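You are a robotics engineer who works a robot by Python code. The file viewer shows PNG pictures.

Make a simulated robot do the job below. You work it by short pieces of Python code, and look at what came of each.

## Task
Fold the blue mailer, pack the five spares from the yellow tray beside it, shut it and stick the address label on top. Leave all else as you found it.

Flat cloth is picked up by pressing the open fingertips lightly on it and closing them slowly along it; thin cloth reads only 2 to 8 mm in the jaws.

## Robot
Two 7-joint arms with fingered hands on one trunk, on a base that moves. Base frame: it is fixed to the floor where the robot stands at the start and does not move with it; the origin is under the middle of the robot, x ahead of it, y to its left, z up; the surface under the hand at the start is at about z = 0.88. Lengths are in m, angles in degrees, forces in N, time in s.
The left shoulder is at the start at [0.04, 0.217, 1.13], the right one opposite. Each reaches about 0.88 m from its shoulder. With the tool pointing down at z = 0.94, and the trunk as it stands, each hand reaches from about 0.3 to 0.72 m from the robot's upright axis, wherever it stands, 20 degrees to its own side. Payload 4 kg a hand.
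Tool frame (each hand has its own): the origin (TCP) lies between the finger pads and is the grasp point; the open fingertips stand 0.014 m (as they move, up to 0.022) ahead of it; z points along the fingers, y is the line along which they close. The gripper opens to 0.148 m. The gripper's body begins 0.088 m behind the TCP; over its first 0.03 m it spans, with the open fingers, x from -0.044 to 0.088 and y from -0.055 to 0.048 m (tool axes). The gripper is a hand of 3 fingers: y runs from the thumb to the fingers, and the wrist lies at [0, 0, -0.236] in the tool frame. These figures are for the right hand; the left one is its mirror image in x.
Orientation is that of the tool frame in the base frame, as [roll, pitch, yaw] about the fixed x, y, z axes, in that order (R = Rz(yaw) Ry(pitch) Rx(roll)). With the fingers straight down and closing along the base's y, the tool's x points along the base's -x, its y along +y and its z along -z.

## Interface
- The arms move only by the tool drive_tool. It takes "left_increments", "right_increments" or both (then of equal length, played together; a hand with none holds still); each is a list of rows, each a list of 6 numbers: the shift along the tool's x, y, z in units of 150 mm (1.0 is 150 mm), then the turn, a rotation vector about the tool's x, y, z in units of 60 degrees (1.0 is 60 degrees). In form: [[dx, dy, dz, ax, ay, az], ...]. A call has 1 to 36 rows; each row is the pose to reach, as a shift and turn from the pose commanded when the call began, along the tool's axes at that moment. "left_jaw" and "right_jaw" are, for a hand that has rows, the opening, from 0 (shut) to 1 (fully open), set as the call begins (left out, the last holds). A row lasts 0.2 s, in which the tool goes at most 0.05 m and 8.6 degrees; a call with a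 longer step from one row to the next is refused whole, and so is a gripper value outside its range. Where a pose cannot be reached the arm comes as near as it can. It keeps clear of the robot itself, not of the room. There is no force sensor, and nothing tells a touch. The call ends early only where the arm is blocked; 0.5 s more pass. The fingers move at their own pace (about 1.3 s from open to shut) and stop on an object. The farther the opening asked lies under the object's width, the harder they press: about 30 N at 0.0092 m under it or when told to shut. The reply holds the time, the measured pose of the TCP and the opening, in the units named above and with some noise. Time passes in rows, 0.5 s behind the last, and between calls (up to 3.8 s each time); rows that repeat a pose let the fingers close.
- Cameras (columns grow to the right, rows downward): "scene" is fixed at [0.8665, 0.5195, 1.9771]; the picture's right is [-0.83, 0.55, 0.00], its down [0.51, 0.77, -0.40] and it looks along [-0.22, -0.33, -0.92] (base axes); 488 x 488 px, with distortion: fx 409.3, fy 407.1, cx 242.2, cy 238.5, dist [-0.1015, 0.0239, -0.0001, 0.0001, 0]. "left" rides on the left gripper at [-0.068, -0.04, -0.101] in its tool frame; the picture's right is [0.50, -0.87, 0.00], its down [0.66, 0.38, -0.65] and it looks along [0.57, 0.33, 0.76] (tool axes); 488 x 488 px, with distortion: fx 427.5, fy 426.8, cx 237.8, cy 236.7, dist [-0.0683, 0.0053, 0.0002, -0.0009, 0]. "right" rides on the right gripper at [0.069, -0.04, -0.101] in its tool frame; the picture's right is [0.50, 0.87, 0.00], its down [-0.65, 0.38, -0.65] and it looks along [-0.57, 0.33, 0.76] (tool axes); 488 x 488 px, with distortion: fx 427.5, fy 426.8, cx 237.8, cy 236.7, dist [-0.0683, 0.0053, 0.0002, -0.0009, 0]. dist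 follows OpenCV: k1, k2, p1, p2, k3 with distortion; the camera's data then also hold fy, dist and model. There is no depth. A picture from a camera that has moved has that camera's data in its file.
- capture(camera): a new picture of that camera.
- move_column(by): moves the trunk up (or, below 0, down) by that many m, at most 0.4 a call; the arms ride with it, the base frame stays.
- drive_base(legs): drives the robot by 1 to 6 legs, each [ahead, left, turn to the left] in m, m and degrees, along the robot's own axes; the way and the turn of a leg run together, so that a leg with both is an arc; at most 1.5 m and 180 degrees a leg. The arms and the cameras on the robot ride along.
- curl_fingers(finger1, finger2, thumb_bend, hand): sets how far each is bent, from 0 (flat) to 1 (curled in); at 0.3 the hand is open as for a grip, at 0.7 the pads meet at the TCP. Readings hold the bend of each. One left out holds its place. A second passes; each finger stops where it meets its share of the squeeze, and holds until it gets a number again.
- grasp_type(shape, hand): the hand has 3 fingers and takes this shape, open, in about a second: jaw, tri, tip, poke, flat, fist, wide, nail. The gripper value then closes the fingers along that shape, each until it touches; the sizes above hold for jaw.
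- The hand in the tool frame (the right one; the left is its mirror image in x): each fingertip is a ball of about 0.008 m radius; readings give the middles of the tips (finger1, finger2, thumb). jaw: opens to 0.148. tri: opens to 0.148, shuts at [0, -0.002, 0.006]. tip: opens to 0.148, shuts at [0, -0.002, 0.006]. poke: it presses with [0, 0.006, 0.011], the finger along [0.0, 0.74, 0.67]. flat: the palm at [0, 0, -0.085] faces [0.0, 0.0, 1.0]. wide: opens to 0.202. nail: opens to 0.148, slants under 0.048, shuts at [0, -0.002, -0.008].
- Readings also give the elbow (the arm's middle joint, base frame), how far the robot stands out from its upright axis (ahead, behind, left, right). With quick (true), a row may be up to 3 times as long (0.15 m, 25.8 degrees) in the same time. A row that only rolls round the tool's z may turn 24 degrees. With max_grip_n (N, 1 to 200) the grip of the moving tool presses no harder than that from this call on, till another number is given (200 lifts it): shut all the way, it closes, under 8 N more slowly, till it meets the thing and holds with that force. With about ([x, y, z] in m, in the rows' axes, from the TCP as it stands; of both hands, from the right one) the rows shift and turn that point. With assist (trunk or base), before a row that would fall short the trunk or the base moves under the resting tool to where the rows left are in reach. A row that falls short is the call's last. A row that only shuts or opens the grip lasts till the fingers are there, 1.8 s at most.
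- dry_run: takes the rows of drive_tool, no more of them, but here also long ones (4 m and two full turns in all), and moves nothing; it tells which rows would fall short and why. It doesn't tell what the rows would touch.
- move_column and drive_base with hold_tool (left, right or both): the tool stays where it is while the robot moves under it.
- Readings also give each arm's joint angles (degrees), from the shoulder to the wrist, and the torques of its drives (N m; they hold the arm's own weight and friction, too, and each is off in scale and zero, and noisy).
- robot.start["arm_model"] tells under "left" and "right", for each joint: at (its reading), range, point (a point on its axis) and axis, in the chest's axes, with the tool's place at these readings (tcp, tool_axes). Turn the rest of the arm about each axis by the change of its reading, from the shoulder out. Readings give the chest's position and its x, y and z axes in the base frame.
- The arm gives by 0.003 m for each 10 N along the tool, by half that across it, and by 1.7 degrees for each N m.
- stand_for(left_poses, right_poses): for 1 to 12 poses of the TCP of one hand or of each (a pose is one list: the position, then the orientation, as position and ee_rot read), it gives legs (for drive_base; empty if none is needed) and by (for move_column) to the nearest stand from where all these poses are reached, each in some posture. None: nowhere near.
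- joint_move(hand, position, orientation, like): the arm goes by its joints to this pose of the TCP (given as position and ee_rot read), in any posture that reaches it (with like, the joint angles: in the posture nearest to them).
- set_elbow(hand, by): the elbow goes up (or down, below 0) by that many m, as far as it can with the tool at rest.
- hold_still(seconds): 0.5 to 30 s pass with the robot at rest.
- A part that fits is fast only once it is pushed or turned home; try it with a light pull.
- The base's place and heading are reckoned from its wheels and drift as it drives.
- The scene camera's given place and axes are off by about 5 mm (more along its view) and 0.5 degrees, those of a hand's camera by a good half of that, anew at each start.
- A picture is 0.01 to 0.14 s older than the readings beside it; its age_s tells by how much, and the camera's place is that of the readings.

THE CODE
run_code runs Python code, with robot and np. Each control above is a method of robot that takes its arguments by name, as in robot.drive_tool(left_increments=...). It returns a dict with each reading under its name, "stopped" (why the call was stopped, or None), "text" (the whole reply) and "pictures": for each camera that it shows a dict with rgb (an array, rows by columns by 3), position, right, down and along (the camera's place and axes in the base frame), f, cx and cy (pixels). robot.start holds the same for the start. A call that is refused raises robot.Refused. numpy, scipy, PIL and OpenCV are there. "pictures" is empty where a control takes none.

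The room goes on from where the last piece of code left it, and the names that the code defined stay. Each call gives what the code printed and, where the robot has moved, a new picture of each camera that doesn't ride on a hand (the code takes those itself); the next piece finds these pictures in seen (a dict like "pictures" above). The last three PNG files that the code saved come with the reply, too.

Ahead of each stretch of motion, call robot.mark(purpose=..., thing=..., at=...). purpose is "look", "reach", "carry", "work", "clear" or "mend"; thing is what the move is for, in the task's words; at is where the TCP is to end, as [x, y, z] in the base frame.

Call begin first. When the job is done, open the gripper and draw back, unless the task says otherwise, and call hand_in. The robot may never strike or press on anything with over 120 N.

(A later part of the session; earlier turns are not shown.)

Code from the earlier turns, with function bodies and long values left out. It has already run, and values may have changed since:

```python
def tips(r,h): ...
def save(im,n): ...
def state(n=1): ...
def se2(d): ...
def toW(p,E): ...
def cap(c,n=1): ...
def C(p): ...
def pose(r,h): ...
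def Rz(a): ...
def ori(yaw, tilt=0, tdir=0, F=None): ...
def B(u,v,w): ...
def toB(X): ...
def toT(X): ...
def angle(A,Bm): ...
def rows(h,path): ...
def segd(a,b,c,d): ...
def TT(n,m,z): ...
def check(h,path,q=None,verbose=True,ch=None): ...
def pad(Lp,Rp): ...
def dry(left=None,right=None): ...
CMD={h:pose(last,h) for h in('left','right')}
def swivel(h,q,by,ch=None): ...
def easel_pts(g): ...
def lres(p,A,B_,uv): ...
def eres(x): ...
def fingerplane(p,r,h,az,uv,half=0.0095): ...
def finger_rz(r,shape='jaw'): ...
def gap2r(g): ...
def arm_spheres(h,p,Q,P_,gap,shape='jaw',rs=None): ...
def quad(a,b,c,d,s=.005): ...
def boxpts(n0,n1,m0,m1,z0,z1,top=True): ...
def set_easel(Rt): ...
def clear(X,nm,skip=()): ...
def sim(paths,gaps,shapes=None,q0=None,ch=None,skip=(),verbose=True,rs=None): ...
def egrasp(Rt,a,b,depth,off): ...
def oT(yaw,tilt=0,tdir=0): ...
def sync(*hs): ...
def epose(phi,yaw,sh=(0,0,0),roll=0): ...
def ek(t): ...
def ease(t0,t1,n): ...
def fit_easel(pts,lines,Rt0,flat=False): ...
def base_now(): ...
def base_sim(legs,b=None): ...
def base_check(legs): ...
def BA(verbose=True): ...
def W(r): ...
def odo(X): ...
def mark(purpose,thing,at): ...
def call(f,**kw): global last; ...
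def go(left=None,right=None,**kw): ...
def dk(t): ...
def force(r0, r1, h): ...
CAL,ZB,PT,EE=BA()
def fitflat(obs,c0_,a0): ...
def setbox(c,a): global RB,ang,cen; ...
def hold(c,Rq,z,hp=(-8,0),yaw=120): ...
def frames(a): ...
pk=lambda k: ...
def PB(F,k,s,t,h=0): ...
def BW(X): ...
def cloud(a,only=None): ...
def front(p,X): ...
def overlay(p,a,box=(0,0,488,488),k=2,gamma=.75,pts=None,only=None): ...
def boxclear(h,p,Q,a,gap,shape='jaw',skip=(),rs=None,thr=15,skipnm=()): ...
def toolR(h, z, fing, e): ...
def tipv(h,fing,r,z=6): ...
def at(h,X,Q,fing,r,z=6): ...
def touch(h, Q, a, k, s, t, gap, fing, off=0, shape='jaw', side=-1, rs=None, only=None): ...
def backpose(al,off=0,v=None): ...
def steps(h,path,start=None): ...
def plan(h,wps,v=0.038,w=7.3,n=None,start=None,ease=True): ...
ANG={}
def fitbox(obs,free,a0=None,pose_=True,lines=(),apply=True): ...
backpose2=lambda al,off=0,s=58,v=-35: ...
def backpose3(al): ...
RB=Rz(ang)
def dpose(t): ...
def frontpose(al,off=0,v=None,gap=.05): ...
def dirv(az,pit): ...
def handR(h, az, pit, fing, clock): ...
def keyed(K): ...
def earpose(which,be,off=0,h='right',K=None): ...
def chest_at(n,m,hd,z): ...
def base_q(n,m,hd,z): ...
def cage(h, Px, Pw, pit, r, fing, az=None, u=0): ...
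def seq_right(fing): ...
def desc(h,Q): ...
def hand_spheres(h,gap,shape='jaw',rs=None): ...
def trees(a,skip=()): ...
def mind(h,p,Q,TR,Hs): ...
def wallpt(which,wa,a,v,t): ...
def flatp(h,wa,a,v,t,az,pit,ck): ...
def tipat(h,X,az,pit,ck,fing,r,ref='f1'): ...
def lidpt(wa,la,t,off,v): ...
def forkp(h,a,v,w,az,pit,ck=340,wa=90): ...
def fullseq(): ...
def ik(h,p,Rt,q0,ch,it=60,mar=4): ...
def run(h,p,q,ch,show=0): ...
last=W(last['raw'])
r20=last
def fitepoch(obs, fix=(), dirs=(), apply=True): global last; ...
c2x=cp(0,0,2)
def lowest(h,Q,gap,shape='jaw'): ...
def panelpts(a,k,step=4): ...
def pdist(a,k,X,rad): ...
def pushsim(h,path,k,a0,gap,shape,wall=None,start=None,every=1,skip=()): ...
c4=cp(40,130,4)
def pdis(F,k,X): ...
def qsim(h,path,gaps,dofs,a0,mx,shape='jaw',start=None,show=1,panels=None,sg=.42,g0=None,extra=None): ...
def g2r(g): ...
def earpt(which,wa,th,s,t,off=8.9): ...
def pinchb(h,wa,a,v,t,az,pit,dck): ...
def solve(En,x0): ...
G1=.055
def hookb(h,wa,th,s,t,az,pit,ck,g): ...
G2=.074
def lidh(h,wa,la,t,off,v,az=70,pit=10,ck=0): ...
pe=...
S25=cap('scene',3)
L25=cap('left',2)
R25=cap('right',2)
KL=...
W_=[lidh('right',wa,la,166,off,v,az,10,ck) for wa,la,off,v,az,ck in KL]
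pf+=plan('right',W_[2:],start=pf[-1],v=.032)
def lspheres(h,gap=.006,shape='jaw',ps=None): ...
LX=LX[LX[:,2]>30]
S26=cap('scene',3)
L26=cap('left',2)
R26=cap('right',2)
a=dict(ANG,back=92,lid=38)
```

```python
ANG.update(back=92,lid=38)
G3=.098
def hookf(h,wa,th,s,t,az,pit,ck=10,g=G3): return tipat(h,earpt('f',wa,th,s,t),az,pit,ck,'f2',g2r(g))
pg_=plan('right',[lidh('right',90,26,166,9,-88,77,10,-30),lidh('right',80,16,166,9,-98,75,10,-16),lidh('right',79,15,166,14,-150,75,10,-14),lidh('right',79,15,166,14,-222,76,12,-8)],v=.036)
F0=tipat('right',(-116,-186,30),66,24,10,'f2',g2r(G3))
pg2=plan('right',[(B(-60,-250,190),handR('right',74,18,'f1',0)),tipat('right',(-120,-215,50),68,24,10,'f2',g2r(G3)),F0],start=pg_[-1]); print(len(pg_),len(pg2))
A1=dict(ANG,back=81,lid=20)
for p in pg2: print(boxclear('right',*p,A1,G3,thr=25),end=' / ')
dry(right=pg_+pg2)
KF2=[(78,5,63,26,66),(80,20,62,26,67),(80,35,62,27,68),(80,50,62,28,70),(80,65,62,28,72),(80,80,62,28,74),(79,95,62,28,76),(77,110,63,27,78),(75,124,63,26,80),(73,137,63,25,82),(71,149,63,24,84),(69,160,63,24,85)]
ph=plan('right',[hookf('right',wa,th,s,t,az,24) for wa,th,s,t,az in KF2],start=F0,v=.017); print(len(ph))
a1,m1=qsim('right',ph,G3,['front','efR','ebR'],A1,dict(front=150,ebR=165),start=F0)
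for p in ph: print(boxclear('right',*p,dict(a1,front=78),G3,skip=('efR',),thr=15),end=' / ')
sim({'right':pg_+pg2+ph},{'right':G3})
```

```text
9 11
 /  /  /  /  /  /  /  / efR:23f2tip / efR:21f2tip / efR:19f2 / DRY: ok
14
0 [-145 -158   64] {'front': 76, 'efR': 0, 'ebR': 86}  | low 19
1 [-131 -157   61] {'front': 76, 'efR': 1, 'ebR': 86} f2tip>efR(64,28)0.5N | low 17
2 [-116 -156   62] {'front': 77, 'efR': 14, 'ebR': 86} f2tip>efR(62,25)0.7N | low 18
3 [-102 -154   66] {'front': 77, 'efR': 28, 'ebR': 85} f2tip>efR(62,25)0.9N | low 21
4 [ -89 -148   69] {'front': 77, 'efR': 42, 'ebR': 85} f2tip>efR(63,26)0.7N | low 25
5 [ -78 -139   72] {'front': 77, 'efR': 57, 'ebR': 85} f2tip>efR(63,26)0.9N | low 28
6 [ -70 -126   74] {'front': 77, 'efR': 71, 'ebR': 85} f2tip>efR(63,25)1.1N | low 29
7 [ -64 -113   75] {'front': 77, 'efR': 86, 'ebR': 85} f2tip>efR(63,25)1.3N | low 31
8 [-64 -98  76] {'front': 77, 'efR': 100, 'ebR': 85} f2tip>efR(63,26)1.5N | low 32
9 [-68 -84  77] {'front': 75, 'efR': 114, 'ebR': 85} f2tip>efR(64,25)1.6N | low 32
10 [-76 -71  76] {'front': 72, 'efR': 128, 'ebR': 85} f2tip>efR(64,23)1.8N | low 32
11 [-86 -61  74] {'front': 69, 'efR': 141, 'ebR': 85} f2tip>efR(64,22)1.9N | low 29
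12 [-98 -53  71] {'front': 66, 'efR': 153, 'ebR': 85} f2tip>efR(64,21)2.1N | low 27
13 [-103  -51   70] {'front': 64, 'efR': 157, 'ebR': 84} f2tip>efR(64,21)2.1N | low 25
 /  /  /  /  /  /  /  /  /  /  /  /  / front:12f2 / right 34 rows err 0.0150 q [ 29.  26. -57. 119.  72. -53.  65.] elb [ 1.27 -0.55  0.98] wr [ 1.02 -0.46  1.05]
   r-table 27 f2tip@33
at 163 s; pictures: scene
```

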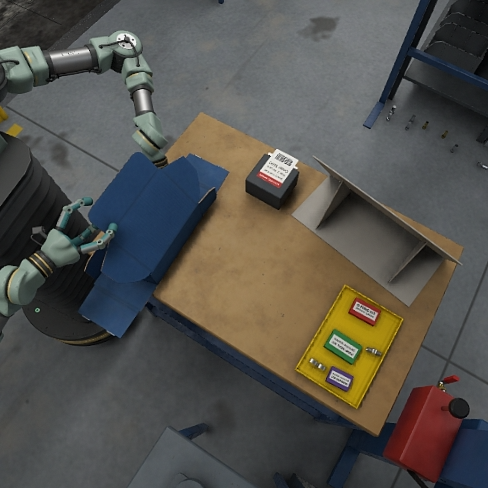

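```python
ax=toB(np.r_[last['robot x, y, heading'][:2],ZB]); print('axis B',ax)
def minrad(h,p,Q,g):
    Hs,nm=hand_spheres(h,g); X=toB(p+Hs[:,:3]@Q.T); d=np.hypot(X[:,0]-ax[0],X[:,1]-ax[1])-Hs[:,3]*1000; i=d.argmin(); return round(d[i]),nm[i],X[i].round()
print(minrad('right',*F0,G3))
for du in(-15,-30,-50,-80):
    p_=pg_+pg2+plan('right',[(F0[0]+RB@[du/1000,0,0],F0[1])],start=F0); print(du,end=' '); dry(right=p_)
# pedestal outline in the scene picture
b=np.array(last['robot x, y, heading']); t=np.radians(np.arange(0,360,6))
pts=np.vstack([np.c_[b[0]+R*np.cos(t),b[1]+R*np.sin(t),np.full(len(t),z)] for R,z in((.215,1.138),(.215,.9))])
save(overlay(S25,None,(0,110,160,350),4,pts=pts,gamma=.5),'a.png')
```

```text
axis B [-471.36673351 -176.27523194    0.        ]
(212, 'cam', array([-243., -205.,  161.]))
-15 DRY: ok
-30 DRY: ok
-50 DRY: right hand would fall short: row 22, 23 (row 22: joint 4 at its end (1 is at the shoulder); short by 0.01 m and 0.0 degrees; the last pose is in reach with the trunk moved by 0.05 m; with assist the robot looks for a place from which the rows are in reach)
right fingertips at the last pose, as now bent (base frame): [[1.067, -0.119, 0.987], [1.095, -0.09, 0.919], [1.094, -0.168, 0.932]]
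-80 DRY: right hand would fall short: row 22, 23, 24 (row 22: joint 4 at its end (1 is at the shoulder); short by 0.014 m and 0.0 degrees; the last pose is in reach with the trunk moved by 0.05 m; with assist the robot looks for a place from which the rows are in reach)
right fingertips at the last pose, as now bent (base frame): [[1.08, -0.145, 0.987], [1.109, -0.116, 0.919], [1.108, -0.194, 0.932]]
at 163 s; pictures: scene, a.png
```

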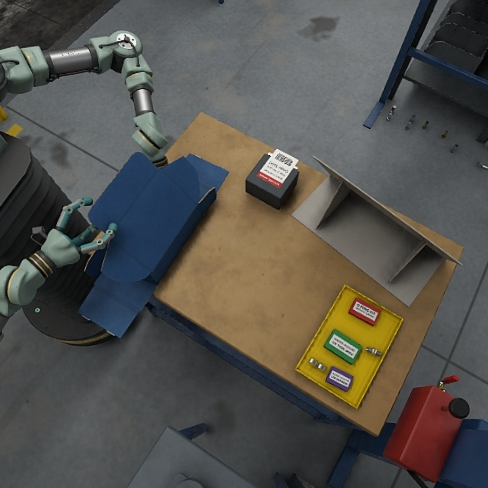

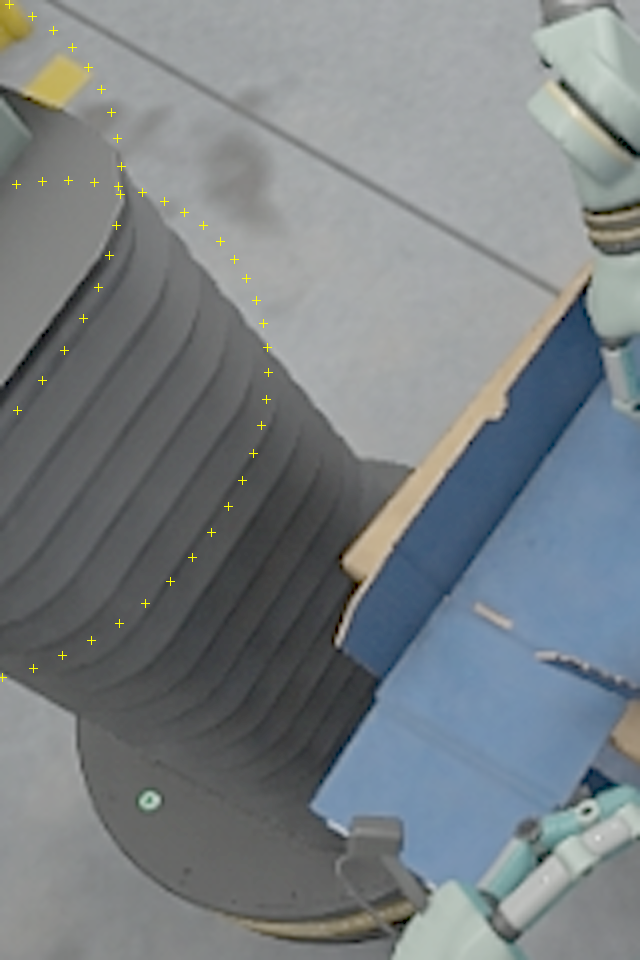

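```python
F0=tipat('right',(-112,-186,29),73,24,10,'f2',g2r(G3)); print(minrad('right',*F0,G3))
pg2=plan('right',[(B(-50,-255,190),handR('right',76,18,'f1',0)),tipat('right',(-110,-220,55),75,24,10,'f2',g2r(G3)),F0],start=pg_[-1])
print([minrad('right',*p,G3)[0] for p in pg2]); print([boxclear('right',*p,A1,G3,thr=20) for p in pg_[3:]+pg2])
if dry(right=pg_+pg2):
    mark('reach','right front ear of the mailer',F0[0])
    r=go(right=pg_+pg2)
    S27=cap('scene',3); L27=cap('left',2); R27=cap('right',2); r27=last
    save(overlay(S27,A1,(40,130,290,380),4),'a.png'); save(overlay(L27,A1,k=2),'b.png'); save(overlay(R27,A1,k=2),'c.png')
```

```text
(221, 'cam', array([-236., -220.,  160.]))
[414, 394, 374, 354, 333, 307, 279, 254, 235, 223, 221]
['lid:17f2 tuck:16f2', 'tuck:3f1tip', 'tuck:15f1tip', '', '', '', '', '', '', '', '', '', '', '', '', 'efR:15f2tip', 'efR:14f2']
DRY: ok
right B [-149.5 -162.7   66.2] err [2.2 1.  0.7] ang 0.4 gap 0.0747 q [  6.  40. -43. 137.  60. -51.  71.] elbT [ 1.37 -0.66  0.98]
at 168 s; pictures: scene, a.png, b.png, c.png
```

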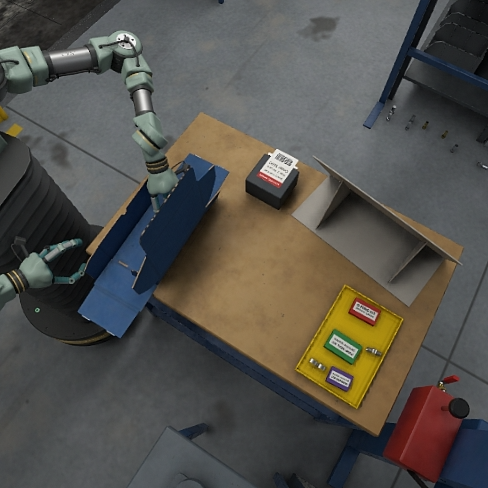

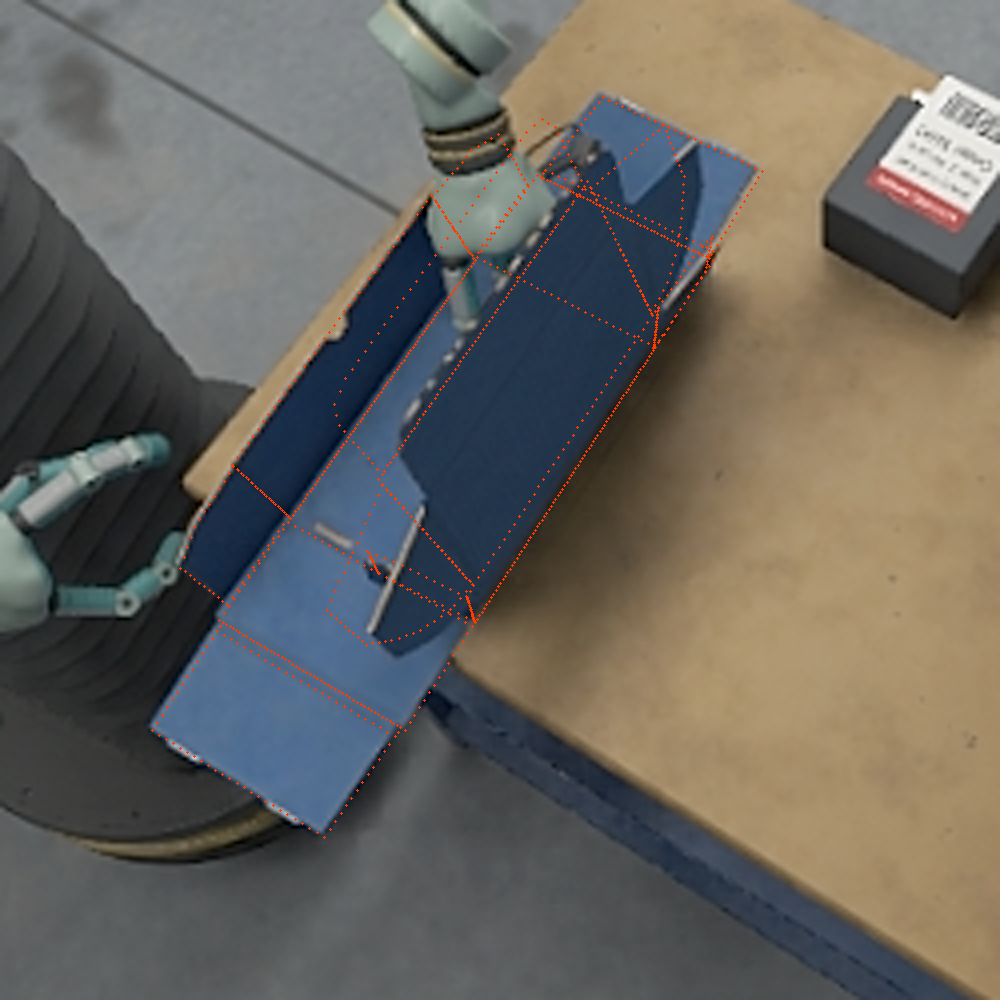

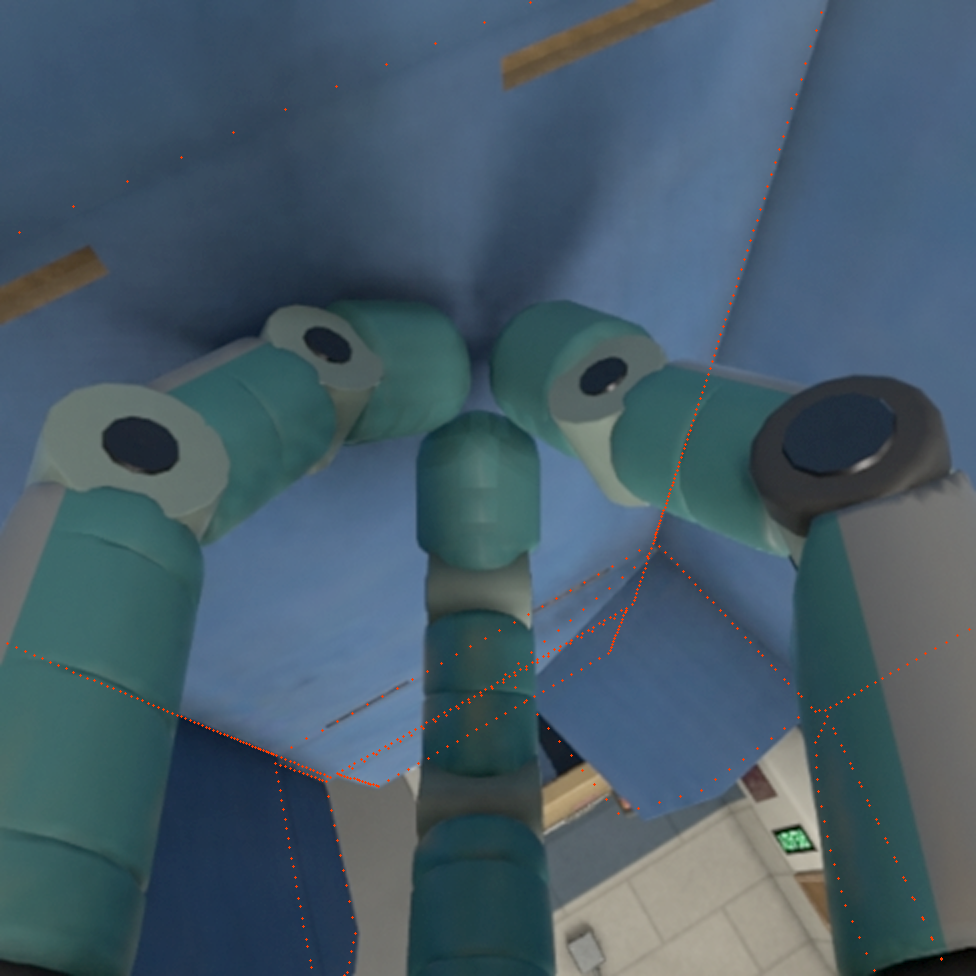

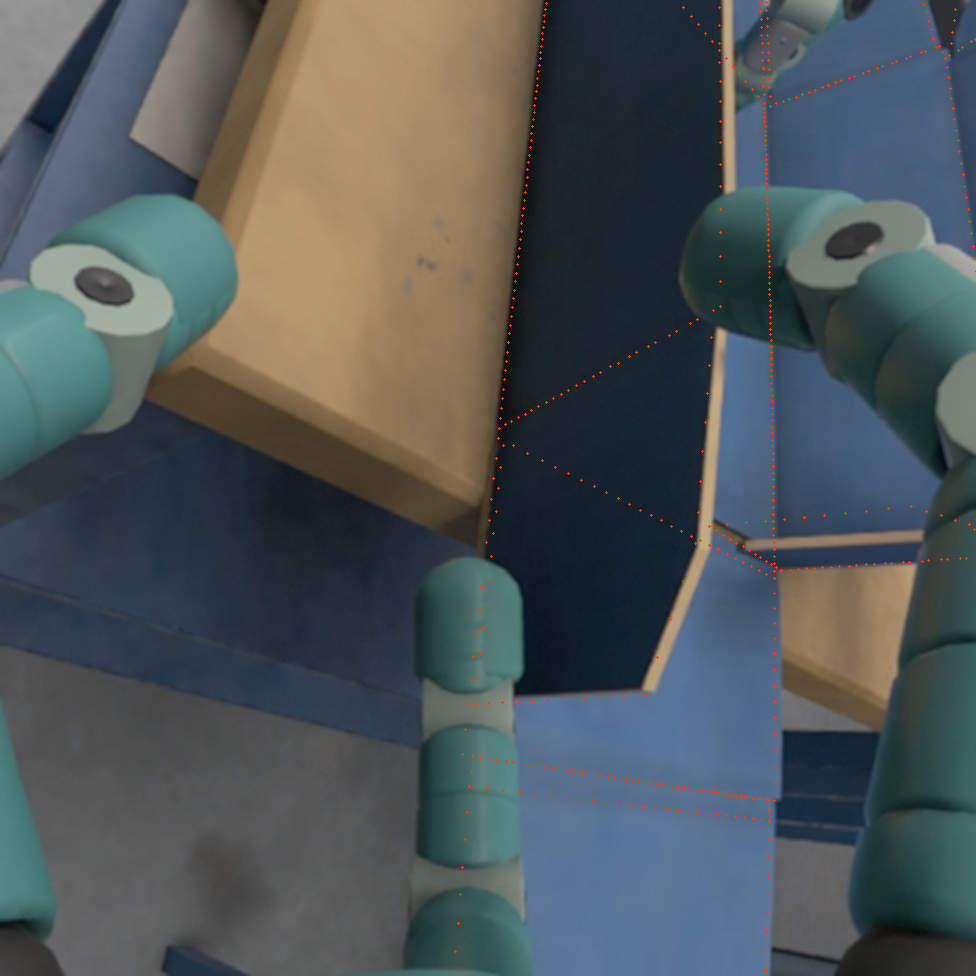

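```python
obs=[('dustR',74,122,S27,c4(373,634)),('lid',154,-112,S27,c4(422,507)),('dustL',74,122,S27,c4(697,140)),('lid',154,112,S27,c4(636,203)),('ebR',75,64.5,L27,c2x(644,820)),('ebR',48,76.5,L27,c2x(718,800)),('ebR',75,64.5,S27,c4(366,572)),('efR',75,64.5,R27,c2x(650,690)),('efR',48,76.5,R27,c2x(706,547))]
fitbox(obs,['back','lid','ebR','front'],A1,pose_=False)
KF2=[(78,5,63,26,73),(80,20,62,26,73),(80,35,62,27,73),(80,50,62,28,73),(80,65,62,28,74),(80,80,62,28,75),(79,95,62,28,76),(77,110,63,27,78),(75,124,63,26,80),(73,137,63,25,82),(71,149,63,24,84),(69,160,63,24,85),(68,166,63,24,86)]
ph=plan('right',[hookf('right',wa,th,s,t,az,24) for wa,th,s,t,az in KF2],v=.017); print(len(ph))
a1,m1=qsim('right',ph,[.085,G3],['front','efR'],ANG,dict(front=150,ebR=165),g0=.075)
for p in ph: print(boxclear('right',*p,dict(a1,front=74),G3,skip=('efR',),thr=15),end=' / ')
dry(right=ph)
```

```text
res [-1.8 -0.2  0.9 -0.3  1.2  0.6 -0.3  0.1 -1.9 -1.9  0.8 -6.8  0.1 -1.5
  1.   2.1 -0.9 -1.2] shift B [-0.1  0. ] turn -0.15 {'back': np.float64(76.3), 'lid': np.float64(14.9), 'ebR': np.float64(79.2), 'front': np.float64(79.0)}
14
0 [-144 -163   63] {'front': 79, 'efR': 0}  | low 22
1 [-129 -161   61] {'front': 79, 'efR': 4} f2>efR(70,28)0.5N | low 17
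2 [-114 -160   64] {'front': 79, 'efR': 18} f2tip>efR(62,26)0.8N | low 19
3 [-100 -155   67] {'front': 79, 'efR': 32} f2tip>efR(62,26)0.6N | low 23
4 [ -87 -148   70] {'front': 79, 'efR': 46} f2tip>efR(62,27)0.8N | low 26
5 [ -76 -137   73] {'front': 79, 'efR': 60} f2tip>efR(63,27)1.0N | low 28
6 [ -68 -124   74] {'front': 79, 'efR': 75} f2tip>efR(62,27)1.2N | low 30
7 [ -64 -109   76] {'front': 79, 'efR': 90} f2tip>efR(62,28)1.3N | low 31
8 [-65 -93  77] {'front': 78, 'efR': 105} f2tip>efR(63,27)1.5N | low 32
9 [-70 -79  77] {'front': 74, 'efR': 119} f2tip>efR(64,24)1.7N | low 32
10 [-80 -67  75] {'front': 70, 'efR': 133} f2tip>efR(64,22)1.8N | low 31
11 [-91 -57  73] {'front': 67, 'efR': 146} f2tip>efR(64,21)2.0N | low 28
12 [-104  -50   70] {'front': 64, 'efR': 158} f2tip>efR(64,21)2.1N | low 25
13 [-109  -48   68] {'front': 63, 'efR': 163} f2tip>efR(64,22)2.2N | low 24
 /  /  /  /  /  /  / front:12thtip / front:13thtip /  /  /  /  / front:11f2 / DRY: ok
at 168 s; pictures: scene
```

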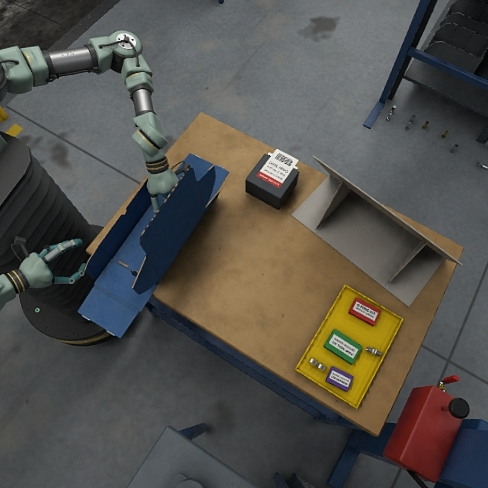

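```python
mark('work','right front ear of the mailer',ph[-1][0])
r=go(right=ph,right_jaw=.665)
S28=cap('scene',3); L28=cap('left',2); R28=cap('right',2); r28=last
a=dict(ANG,front=68,efR=163)
save(overlay(S28,a,(40,130,290,380),4),'a.png'); save(overlay(L28,a,k=2),'b.png'); save(overlay(R28,a,k=2),'c.png')
```

```text
right B [-107.8  -47.4   69.3] err [1.4 1.1 1.3] ang 0.1 gap 0.0991 q [ 27.  24. -55. 119.  74. -56.  64.] elbT [ 1.27 -0.56  0.97]
at 171 s; pictures: scene, a.png, b.png, c.png
```

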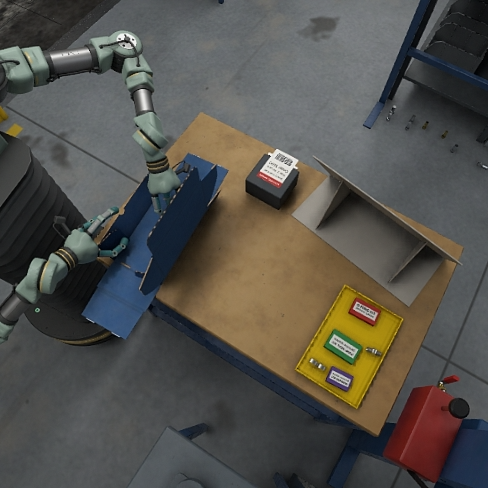

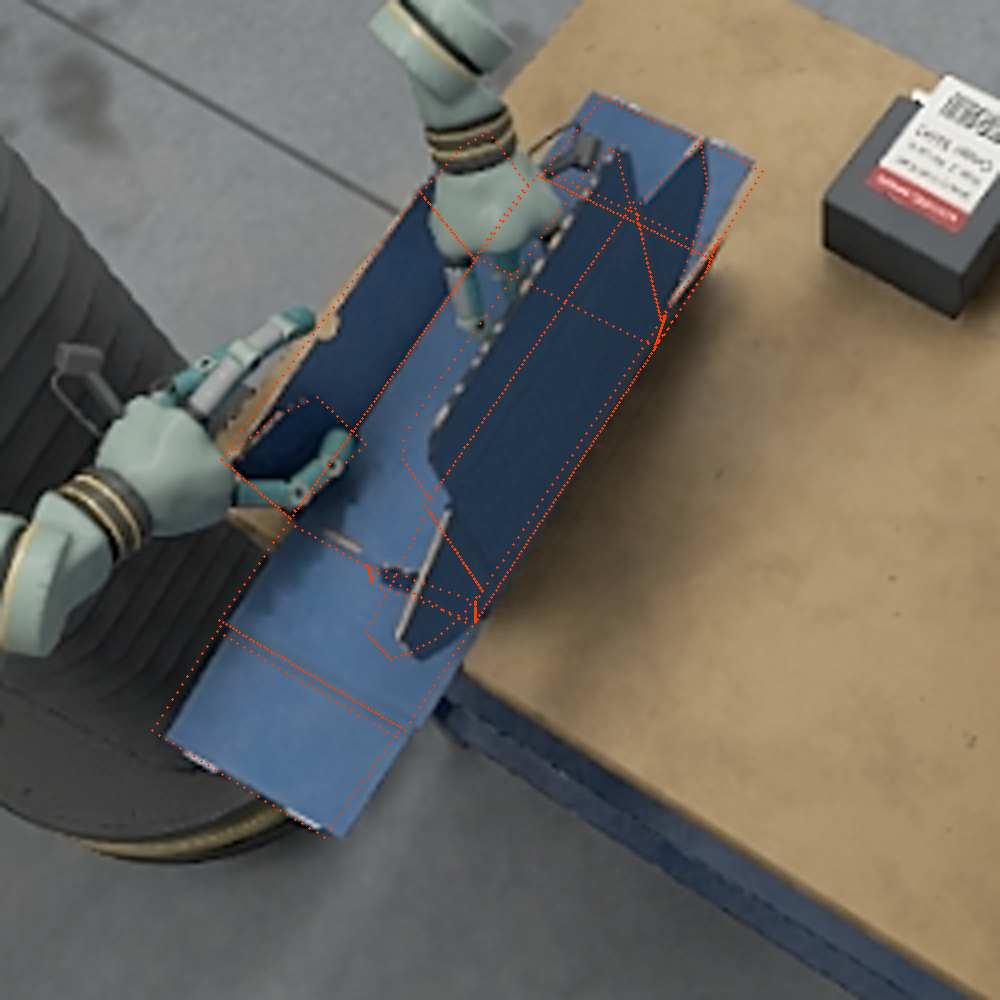

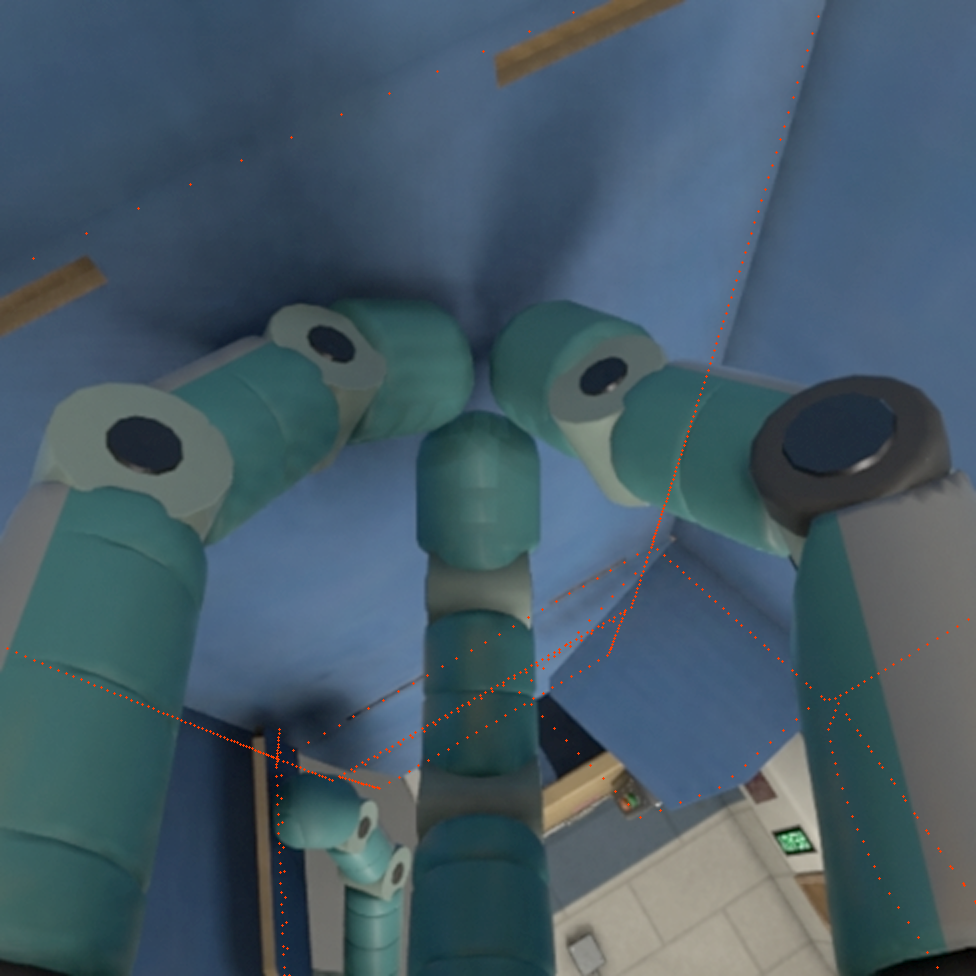

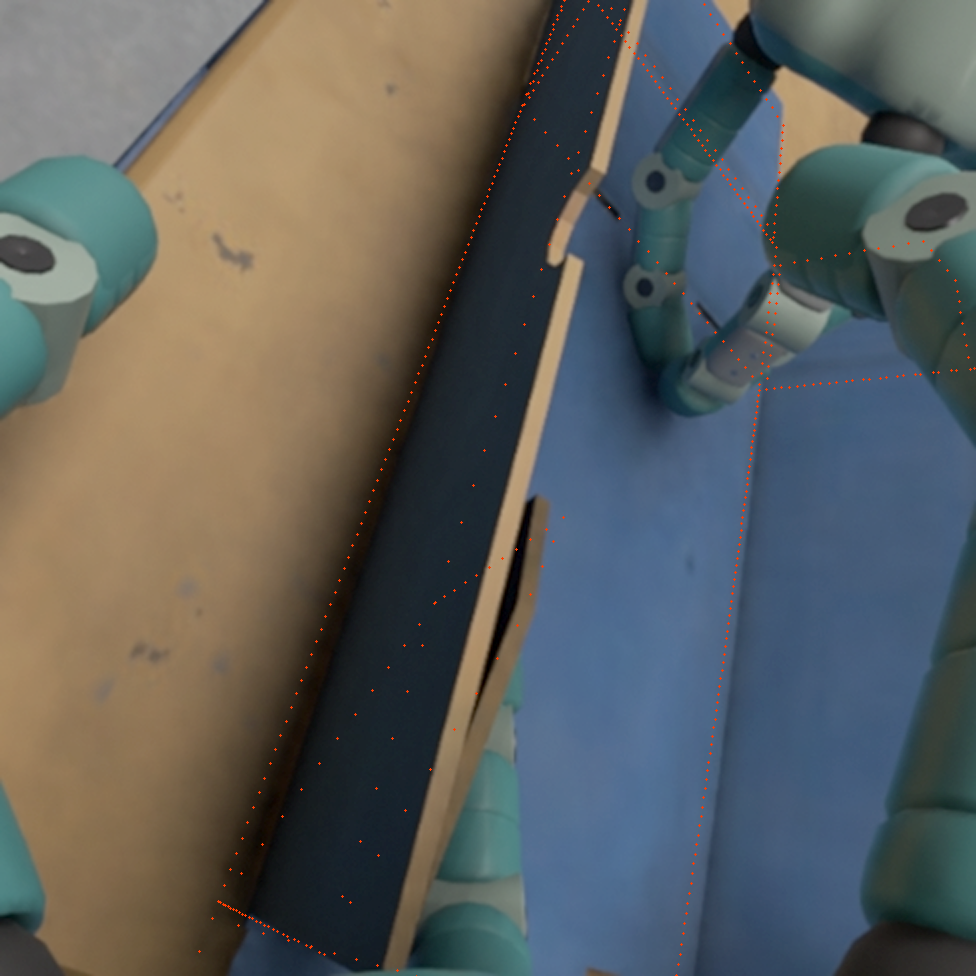

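```python
obs=[(k,s,t,S28,c4(*uv)) for k,s,t,uv in(('inL',80,73,(755,163)),('inL',80,-73,(594,90)),('inR',80,-73,(165,740)),('inR',80,73,(345,840)),('dustR',74,122,(399,639)),('lid',154,-112,(447,511)),('dustL',74,122,(703,138)),('lid',154,112,(647,205)),('ebR',75,64.5,(382,575)))]
obs+=[('base',26,116.5,L28,c2x(496,72)),('base',-26,116.5,L28,c2x(97,269)),('base',-59,-116.5,L28,c2x(347,719)),('ebR',75,64.5,L28,c2x(668,812)),('ebR',75,3,L28,c2x(551,680)),('efR',75,64.5,R28,c2x(542,497)),('efR',75,3,L28,c2x(260,740)),('front',82.5,-15,R28,c2x(575,258)),('front',82.5,15,R28,c2x(598,172))]
fitbox(obs,['back','lid','ebR','front','efR'],dict(ANG,front=72,efR=168))
print(toB(pose(last,'left')[0]),force(r20,last,'left'))
```

```text
res [ 1.2  0.7  1.2  1.3 -0.2 -0.6 -1.2 -0.1 -2.  -0.3  0.4 -0.4  1.9  0.6
  0.2 -0.6 -1.2  0.8 -0.6 -1.5 -0.9 -2.7 -4.5 -0.9  0.5 -3.2 -3.7  3.8
 -0.5  2.3 -2.4 -8.3 -3.9  9.9  0.3 -6.1] shift B [3.1 2. ] turn 1.39 {'back': np.float64(73.9), 'lid': np.float64(16.2), 'ebR': np.float64(74.2), 'front': np.float64(69.9), 'efR': np.float64(171.4)}
box T [ 0.7436 -0.346   0.8821] yaw T 94.68
[ 8.31645393 75.77796526 18.92380682] [ 0.2  1.6 11.4]
at 171 s; pictures: none, as the robot has not moved
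```

```python
Tn=tipat('right',(-87.5,-100,58),64,24,10,'th',g2r(G3))
pi_=plan('right',[hookf('right',wa,th,62,t,az,24) for wa,th,t,az in((70,140,23,82),(71,112,25,77),(72,88,27,72))]+[Tn],v=.028)
pi2=plan('right',[tipat('right',(-89,-150,60),66,22,8,'th',g2r(G3)),(B(-25,-270,95),handR('right',74,12,'f1',2)),(B(-8,-350,110),handR('right',78,4,'f1',0))],start=pi_[-1])
print(len(pi_),len(pi2))
a1,m1=qsim('right',pi_+pi2,G3,['front','efR','ebR'],ANG,dict(front=150,ebR=150,efR=171))
dry(right=pi_+pi2)
CK2=[(-159,-99,3,78),(-156,-55,3,78),(-138,-15,3,80),(-108,20,3,83),(-68,43,4,87),(-32,52,12,90),(-10,54,24,90),(-9,54,40,90),(-9,54,58,90),(-9,53,75,90)]
def cagep(h,k,r=57,u=-5): return cage(h,k[0],k[1],k[2],r,'f1',k[3] if h=='right' else -k[3],u)
pj=plan('right',[cagep('right',k) for k in CK2[1:]],start=cagep('right',CK2[0]),v=.028); print(len(pj))
A2=dict(ANG,front=80,efR=92,ebR=76,outR=-1,inR=0)
a2,m2=qsim('right',pj,G3,['outR','inR','back','ebR','front','efR'],A2,dict(front=150,back=140,ebR=150,efR=171),start=cagep('right',CK2[0]))
```

```text
6 8
0 [-103  -54   70] {'front': 65, 'efR': 156, 'ebR': 74} f2tip>efR(61,22)1.7N | low 26
1 [-83 -65  75] {'front': 65, 'efR': 135, 'ebR': 74} f2tip>efR(64,18)1.1N | low 31
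2 [-71 -86  80] {'front': 66, 'efR': 111, 'ebR': 74} f2tip>efR(64,20)0.5N | low 36
3 [ -68 -109   81] {'front': 68, 'efR': 92, 'ebR': 74}  | low 37
4 [ -48 -118   80] {'front': 80, 'efR': 91, 'ebR': 74} thtip>front(62,-99)0.5N | low 35
5 [ -37 -122   79] {'front': 91, 'efR': 91, 'ebR': 74} thtip>front(58,-100)1.0N | low 34
6 [ -39 -139   80] {'front': 90, 'efR': 91, 'ebR': 74} thtip>front(59,-118)0.4N | low 36
7 [ -39 -173   83] {'front': 81, 'efR': 90, 'ebR': 75}  | low 39
8 [ -36 -206   86] {'front': 80, 'efR': 89, 'ebR': 75}  | low 44
9 [ -30 -240   91] {'front': 79, 'efR': 89, 'ebR': 75}  | low 50
10 [ -24 -273   96] {'front': 79, 'efR': 88, 'ebR': 75}  | low 56
11 [ -18 -306  101] {'front': 78, 'efR': 88, 'ebR': 75}  | low 62
12 [ -11 -337  107] {'front': 78, 'efR': 88, 'ebR': 75}  | low 67
13 [  -8 -350  110] {'front': 78, 'efR': 88, 'ebR': 75}  | low 64
DRY: ok
20
0 [  -6 -286  -58] {'outR': 3, 'inR': 5, 'back': 73, 'ebR': 76, 'front': 80, 'efR': 91} f1>inR(77,-7)0.2N | low -107
1 [  -6 -284  -33] {'outR': 10, 'inR': 6, 'back': 72, 'ebR': 76, 'front': 79, 'efR': 91} f1>inR(70,-6)0.3N | low -83
2 [  -6 -279  -10] {'outR': 18, 'inR': 7, 'back': 72, 'ebR': 76, 'front': 79, 'efR': 90} f1tip>inR(63,-4)0.4N | low -59
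3 [  -6 -266   12] {'outR': 28, 'inR': 8, 'back': 71, 'ebR': 76, 'front': 78, 'efR': 90} f1tip>inR(60,-4)0.3N | low -37
4 [  -6 -252   32] {'outR': 37, 'inR': 9, 'back': 70, 'ebR': 76, 'front': 78, 'efR': 89} f1tip>inR(58,-4)0.4N | low -17
5 [  -6 -234   50] {'outR': 46, 'inR': 9, 'back': 70, 'ebR': 76, 'front': 78, 'efR': 89} f1tip>inR(57,-4)0.5N | low 0
6 [  -5 -214   63] {'outR': 56, 'inR': 10, 'back': 69, 'ebR': 76, 'front': 78, 'efR': 89} f1tip>inR(54,-5)0.5N | low 16
7 [  -5 -191   73] {'outR': 63, 'inR': 18, 'back': 69, 'ebR': 77, 'front': 77, 'efR': 88} f1tip>inR(51,-5)0.6N ebR>outR 0.2N | low 31
8 [  -5 -166   80] {'outR': 72, 'inR': 27, 'back': 68, 'ebR': 81, 'front': 77, 'efR': 88} f1tip>inR(48,-5)0.8N ebR>outR 0.3N | low 41
9 [  -5 -146   82] {'outR': 74, 'inR': 49, 'back': 67, 'ebR': 82, 'front': 77, 'efR': 88} f2tip>outR(57,45)1.1N f1tip>inR(51,-5)0.3N ebR>outR 0.3N | low 44
10 [  -5 -130   82] {'outR': 87, 'inR': 42, 'back': 67, 'ebR': 87, 'front': 77, 'efR': 88} f2tip>outR(54,45)1.8N f1tip>inR(48,-5)0.2N ebR>outR 0.4N efR>outR 0.2N | low 45
11 [  -5 -124   82] {'outR': 90, 'inR': 47, 'back': 67, 'ebR': 91, 'front': 77, 'efR': 89} f2tip>outR(54,45)2.4N f1tip>inR(49,-5)0.6N ebR>topR 0.8N efR>outR 0.0N efR>topR 0.3N | low 46
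12 [  -5 -121   81] {'outR': 90, 'inR': 57, 'back': 67, 'ebR': 91, 'front': 77, 'efR': 89} thtip>outR(54,-55)2.3N f1tip>inR(50,-5)0.7N ebR>topR 0.9N efR>topR 0.4N | low 46
13 [  -5 -118   80] {'outR': 90, 'inR': 66, 'back': 67, 'ebR': 92, 'front': 77, 'efR': 89} thtip>outR(54,-55)1.8N f1tip>inR(52,-5)0.8N ebR>topR 0.9N efR>topR 0.2N | low 46
14 [  -5 -115   78] {'outR': 90, 'inR': 75, 'back': 67, 'ebR': 92, 'front': 77, 'efR': 90} thtip>outR(54,-55)2.0N f1tip>inR(55,-5)0.8N ebR>topR 1.3N ebR>inR 0.5N efR>topR 0.3N | low 46
15 [  -5 -113   76] {'outR': 90, 'inR': 83, 'back': 68, 'ebR': 92, 'front': 77, 'efR': 90} f2tip>outR(54,45)2.1N f1tip>inR(58,-5)0.9N ebR>topR 1.5N ebR>inR 0.5N efR>topR 0.3N | low 46
16 [  -5 -110   73] {'outR': 90, 'inR': 91, 'back': 69, 'ebR': 93, 'front': 77, 'efR': 90} f2tip>outR(54,45)2.1N f1tip>inR(61,-5)0.9N ebR>topR 1.6N ebR>inR 0.4N efR>topR 0.3N | low 46
17 [  -5 -108   71] {'outR': 90, 'inR': 99, 'back': 70, 'ebR': 93, 'front': 77, 'efR': 90} thtip>outR(54,-55)2.2N f1tip>inR(65,-5)0.9N ebR>topR 1.6N ebR>inR 0.3N efR>topR 0.4N | low 46
18 [  -5 -107   68] {'outR': 90, 'inR': 106, 'back': 71, 'ebR': 93, 'front': 77, 'efR': 90} thtip>outR(53,-55)2.5N f1tip>inR(69,-5)0.9N ebR>topR 1.6N ebR>inR 0.2N efR>topR 0.4N | low 45
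19 [  -5 -106   66] {'outR': 90, 'inR': 108, 'back': 72, 'ebR': 93, 'front': 77, 'efR': 90} thtip>outR(53,-55)2.5N f1tip>inR(70,-5)0.9N ebR>topR 1.6N ebR>inR 0.2N efR>topR 0.4N | low 45
at 171 s; pictures: scene
```

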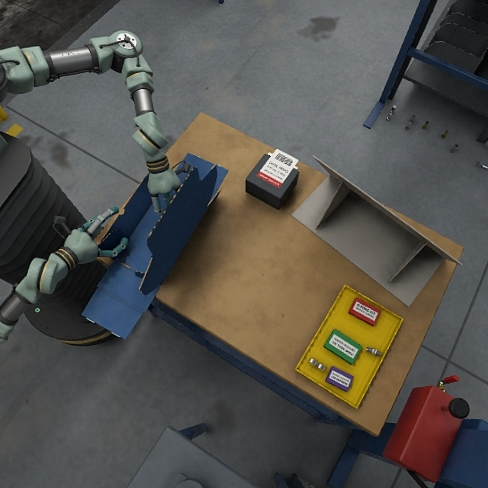

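```python
mark('work','front wall of the mailer',pi_[-1][0])
r=go(right=pi_+[pi_[-1]]+pi2)
S29=cap('scene',3); L29=cap('left',2); R29=cap('right',2); r29=last
a=dict(ANG,front=80,efR=92)
save(overlay(S29,a,(40,130,290,380),4),'a.png'); save(overlay(L29,a,k=2),'b.png'); save(overlay(R29,a,k=2),'c.png')
```

```text
right B [  -6.7 -348.9  111.7] err [1.3 1.1 1.7] ang 0.1 gap 0.0998 q [ 14.  48. -20.  93. 154. -71.  -8.] elbT [ 1.41 -0.62  1.03]
at 175 s; pictures: scene, a.png, b.png, c.png
```

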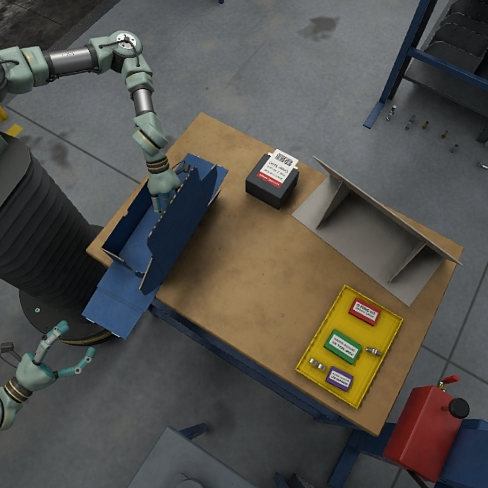

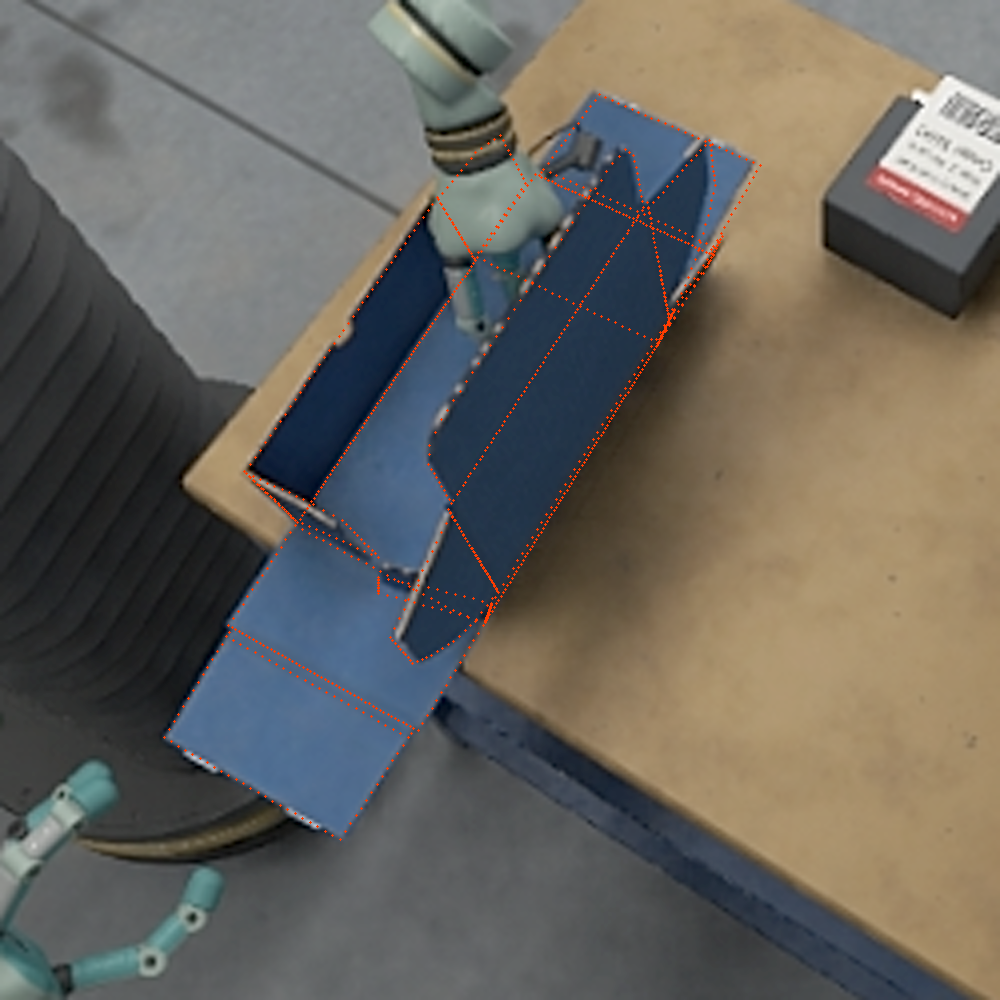

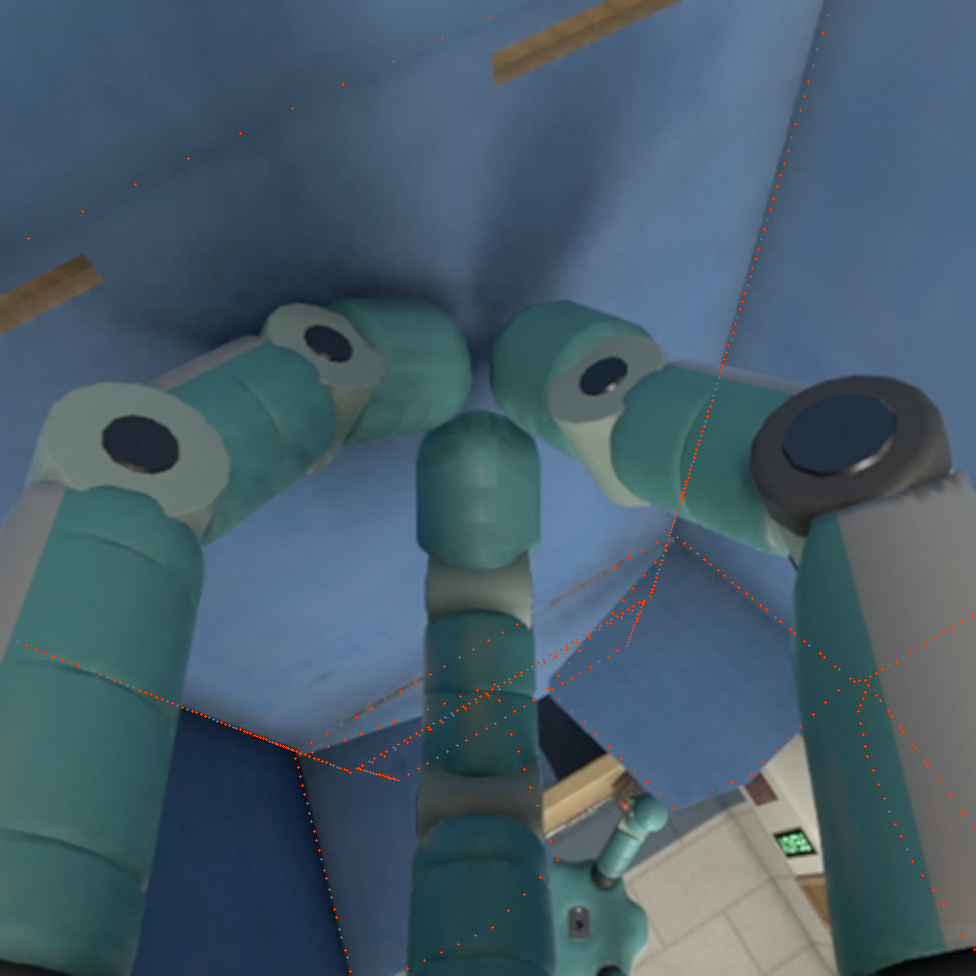

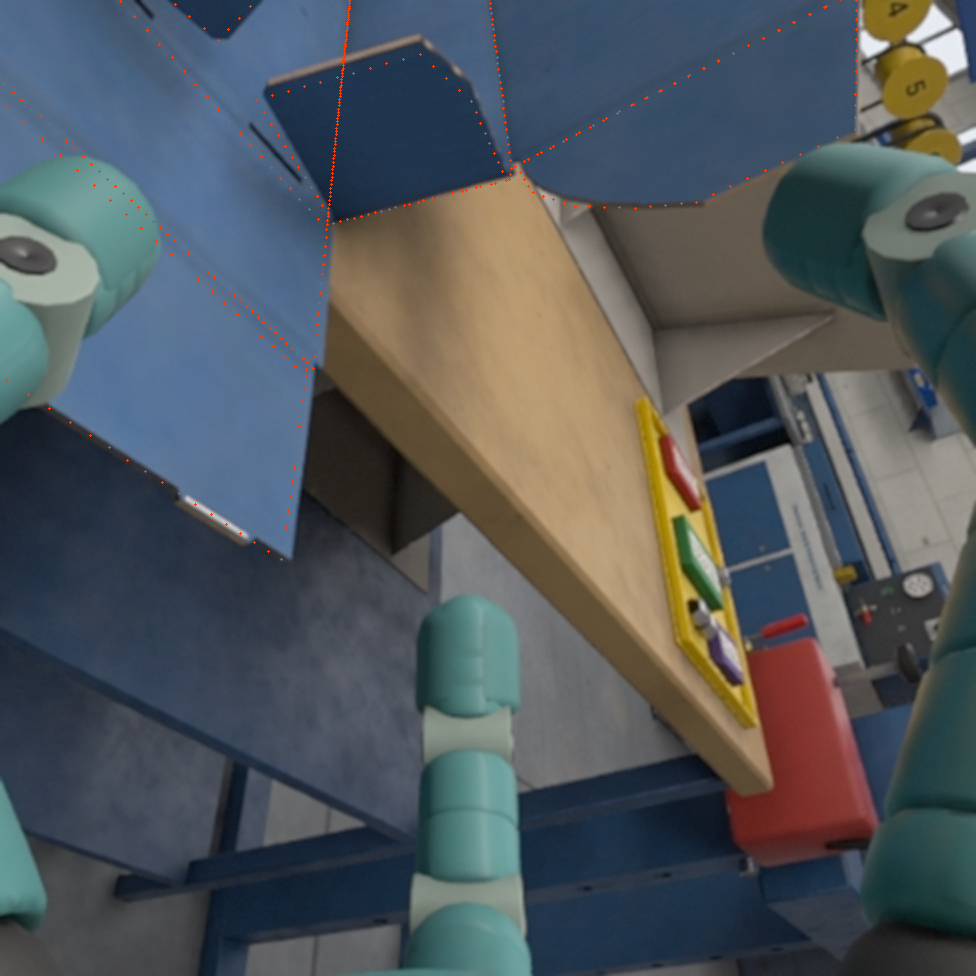

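```python
obs=[('ebR',75,3,R29,c2x(266,88)),('ebR',75,64.5,R29,c2x(422,39)),('ebR',75,64.5,L29,c2x(670,812)),('ebR',75,3,L29,c2x(551,680)),('efR',75,3,R29,c2x(218,38)),('efR',0,80.5,S29,c4(248,472)),('dustR',74,122,S29,c4(399,639)),('inR',80,73,R29,c2x(291,558)),('outR',84,79.5,R29,c2x(322,367))]
fitbox(obs,['back','ebR','front','efR','outR'],dict(ANG,front=80,efR=92),pose_=False)
mark('reach','right side wall of the mailer',cagep('right',CK2[0])[0])
lc=CMD['left']
r=call('move_column',by=-.15,hold_tool='left')
for h in CMD: print(h,toB(pose(last,h)[0]).round(1),np.round(last[h+'_joint angles']),toT(last[h+'_elbow']).round(2))
print(last['chest position'],last['left_fingertips'],last['left_joint torques'],r29['left_joint torques'])
print(robot.dry_run(left_increments=[[0,0,0,0,0,0]],right_increments=[[0,0,0,0,0,0]])['text'])
print(tips(last['raw'],'left').round(4),tips(last['raw'],'right').round(4))
```

```text
res [-3.6 -1.1 -0.7  1.1  2.9 -1.7 -2.8  3.8  0.   0.  -0.3  0.7 -1.2 -0.
  0.7 -0.7 -2.4 -0. ] shift B [0.1 0. ] turn 0.18 {'back': np.float64(73.5), 'ebR': np.float64(80.6), 'front': np.float64(80.7), 'efR': np.float64(95.4), 'outR': np.float64(1.5)}
left [ 8.7 75.5 19.1] [  73.   64.  -72.  121. -120.   71.   52.] [ 0.4  -0.66  1.07]
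right [  -7.4 -348.8  -37.4] [ 13.  48. -19.  93. 154. -71.  -7.] [ 1.41 -0.63  0.88]
[ 1.1966172  -0.34046953  1.1175    ] [[-0.0089, 0.005, 0.0069], [0.009, 0.005, 0.0054], [0.0005, -0.0111, 0.006]] [7.11, 2.3, 1.61, 1.07, 0.9, 1.1, 0.0] [6.24, 4.5, 1.45, 1.28, 0.36, 0.99, 0.08]
every row is in reach
left fingertips at the last pose, as now bent (base frame): [[0.786, -0.05, 0.885], [0.797, -0.04, 0.894], [0.779, -0.035, 0.893]]
right fingertips at the last pose, as now bent (base frame): [[1.154, 0.141, 0.899], [1.146, 0.191, 0.813], [1.174, 0.097, 0.814]]
[[ 0.7827 -0.049   0.8897]
 [ 0.7938 -0.0396  0.9002]
 [ 0.7764 -0.0344  0.8994]] [[1.1538 0.1413 0.9013]
 [1.145  0.1905 0.8153]
 [1.1736 0.0965 0.8158]]
at 177 s; pictures: scene
```

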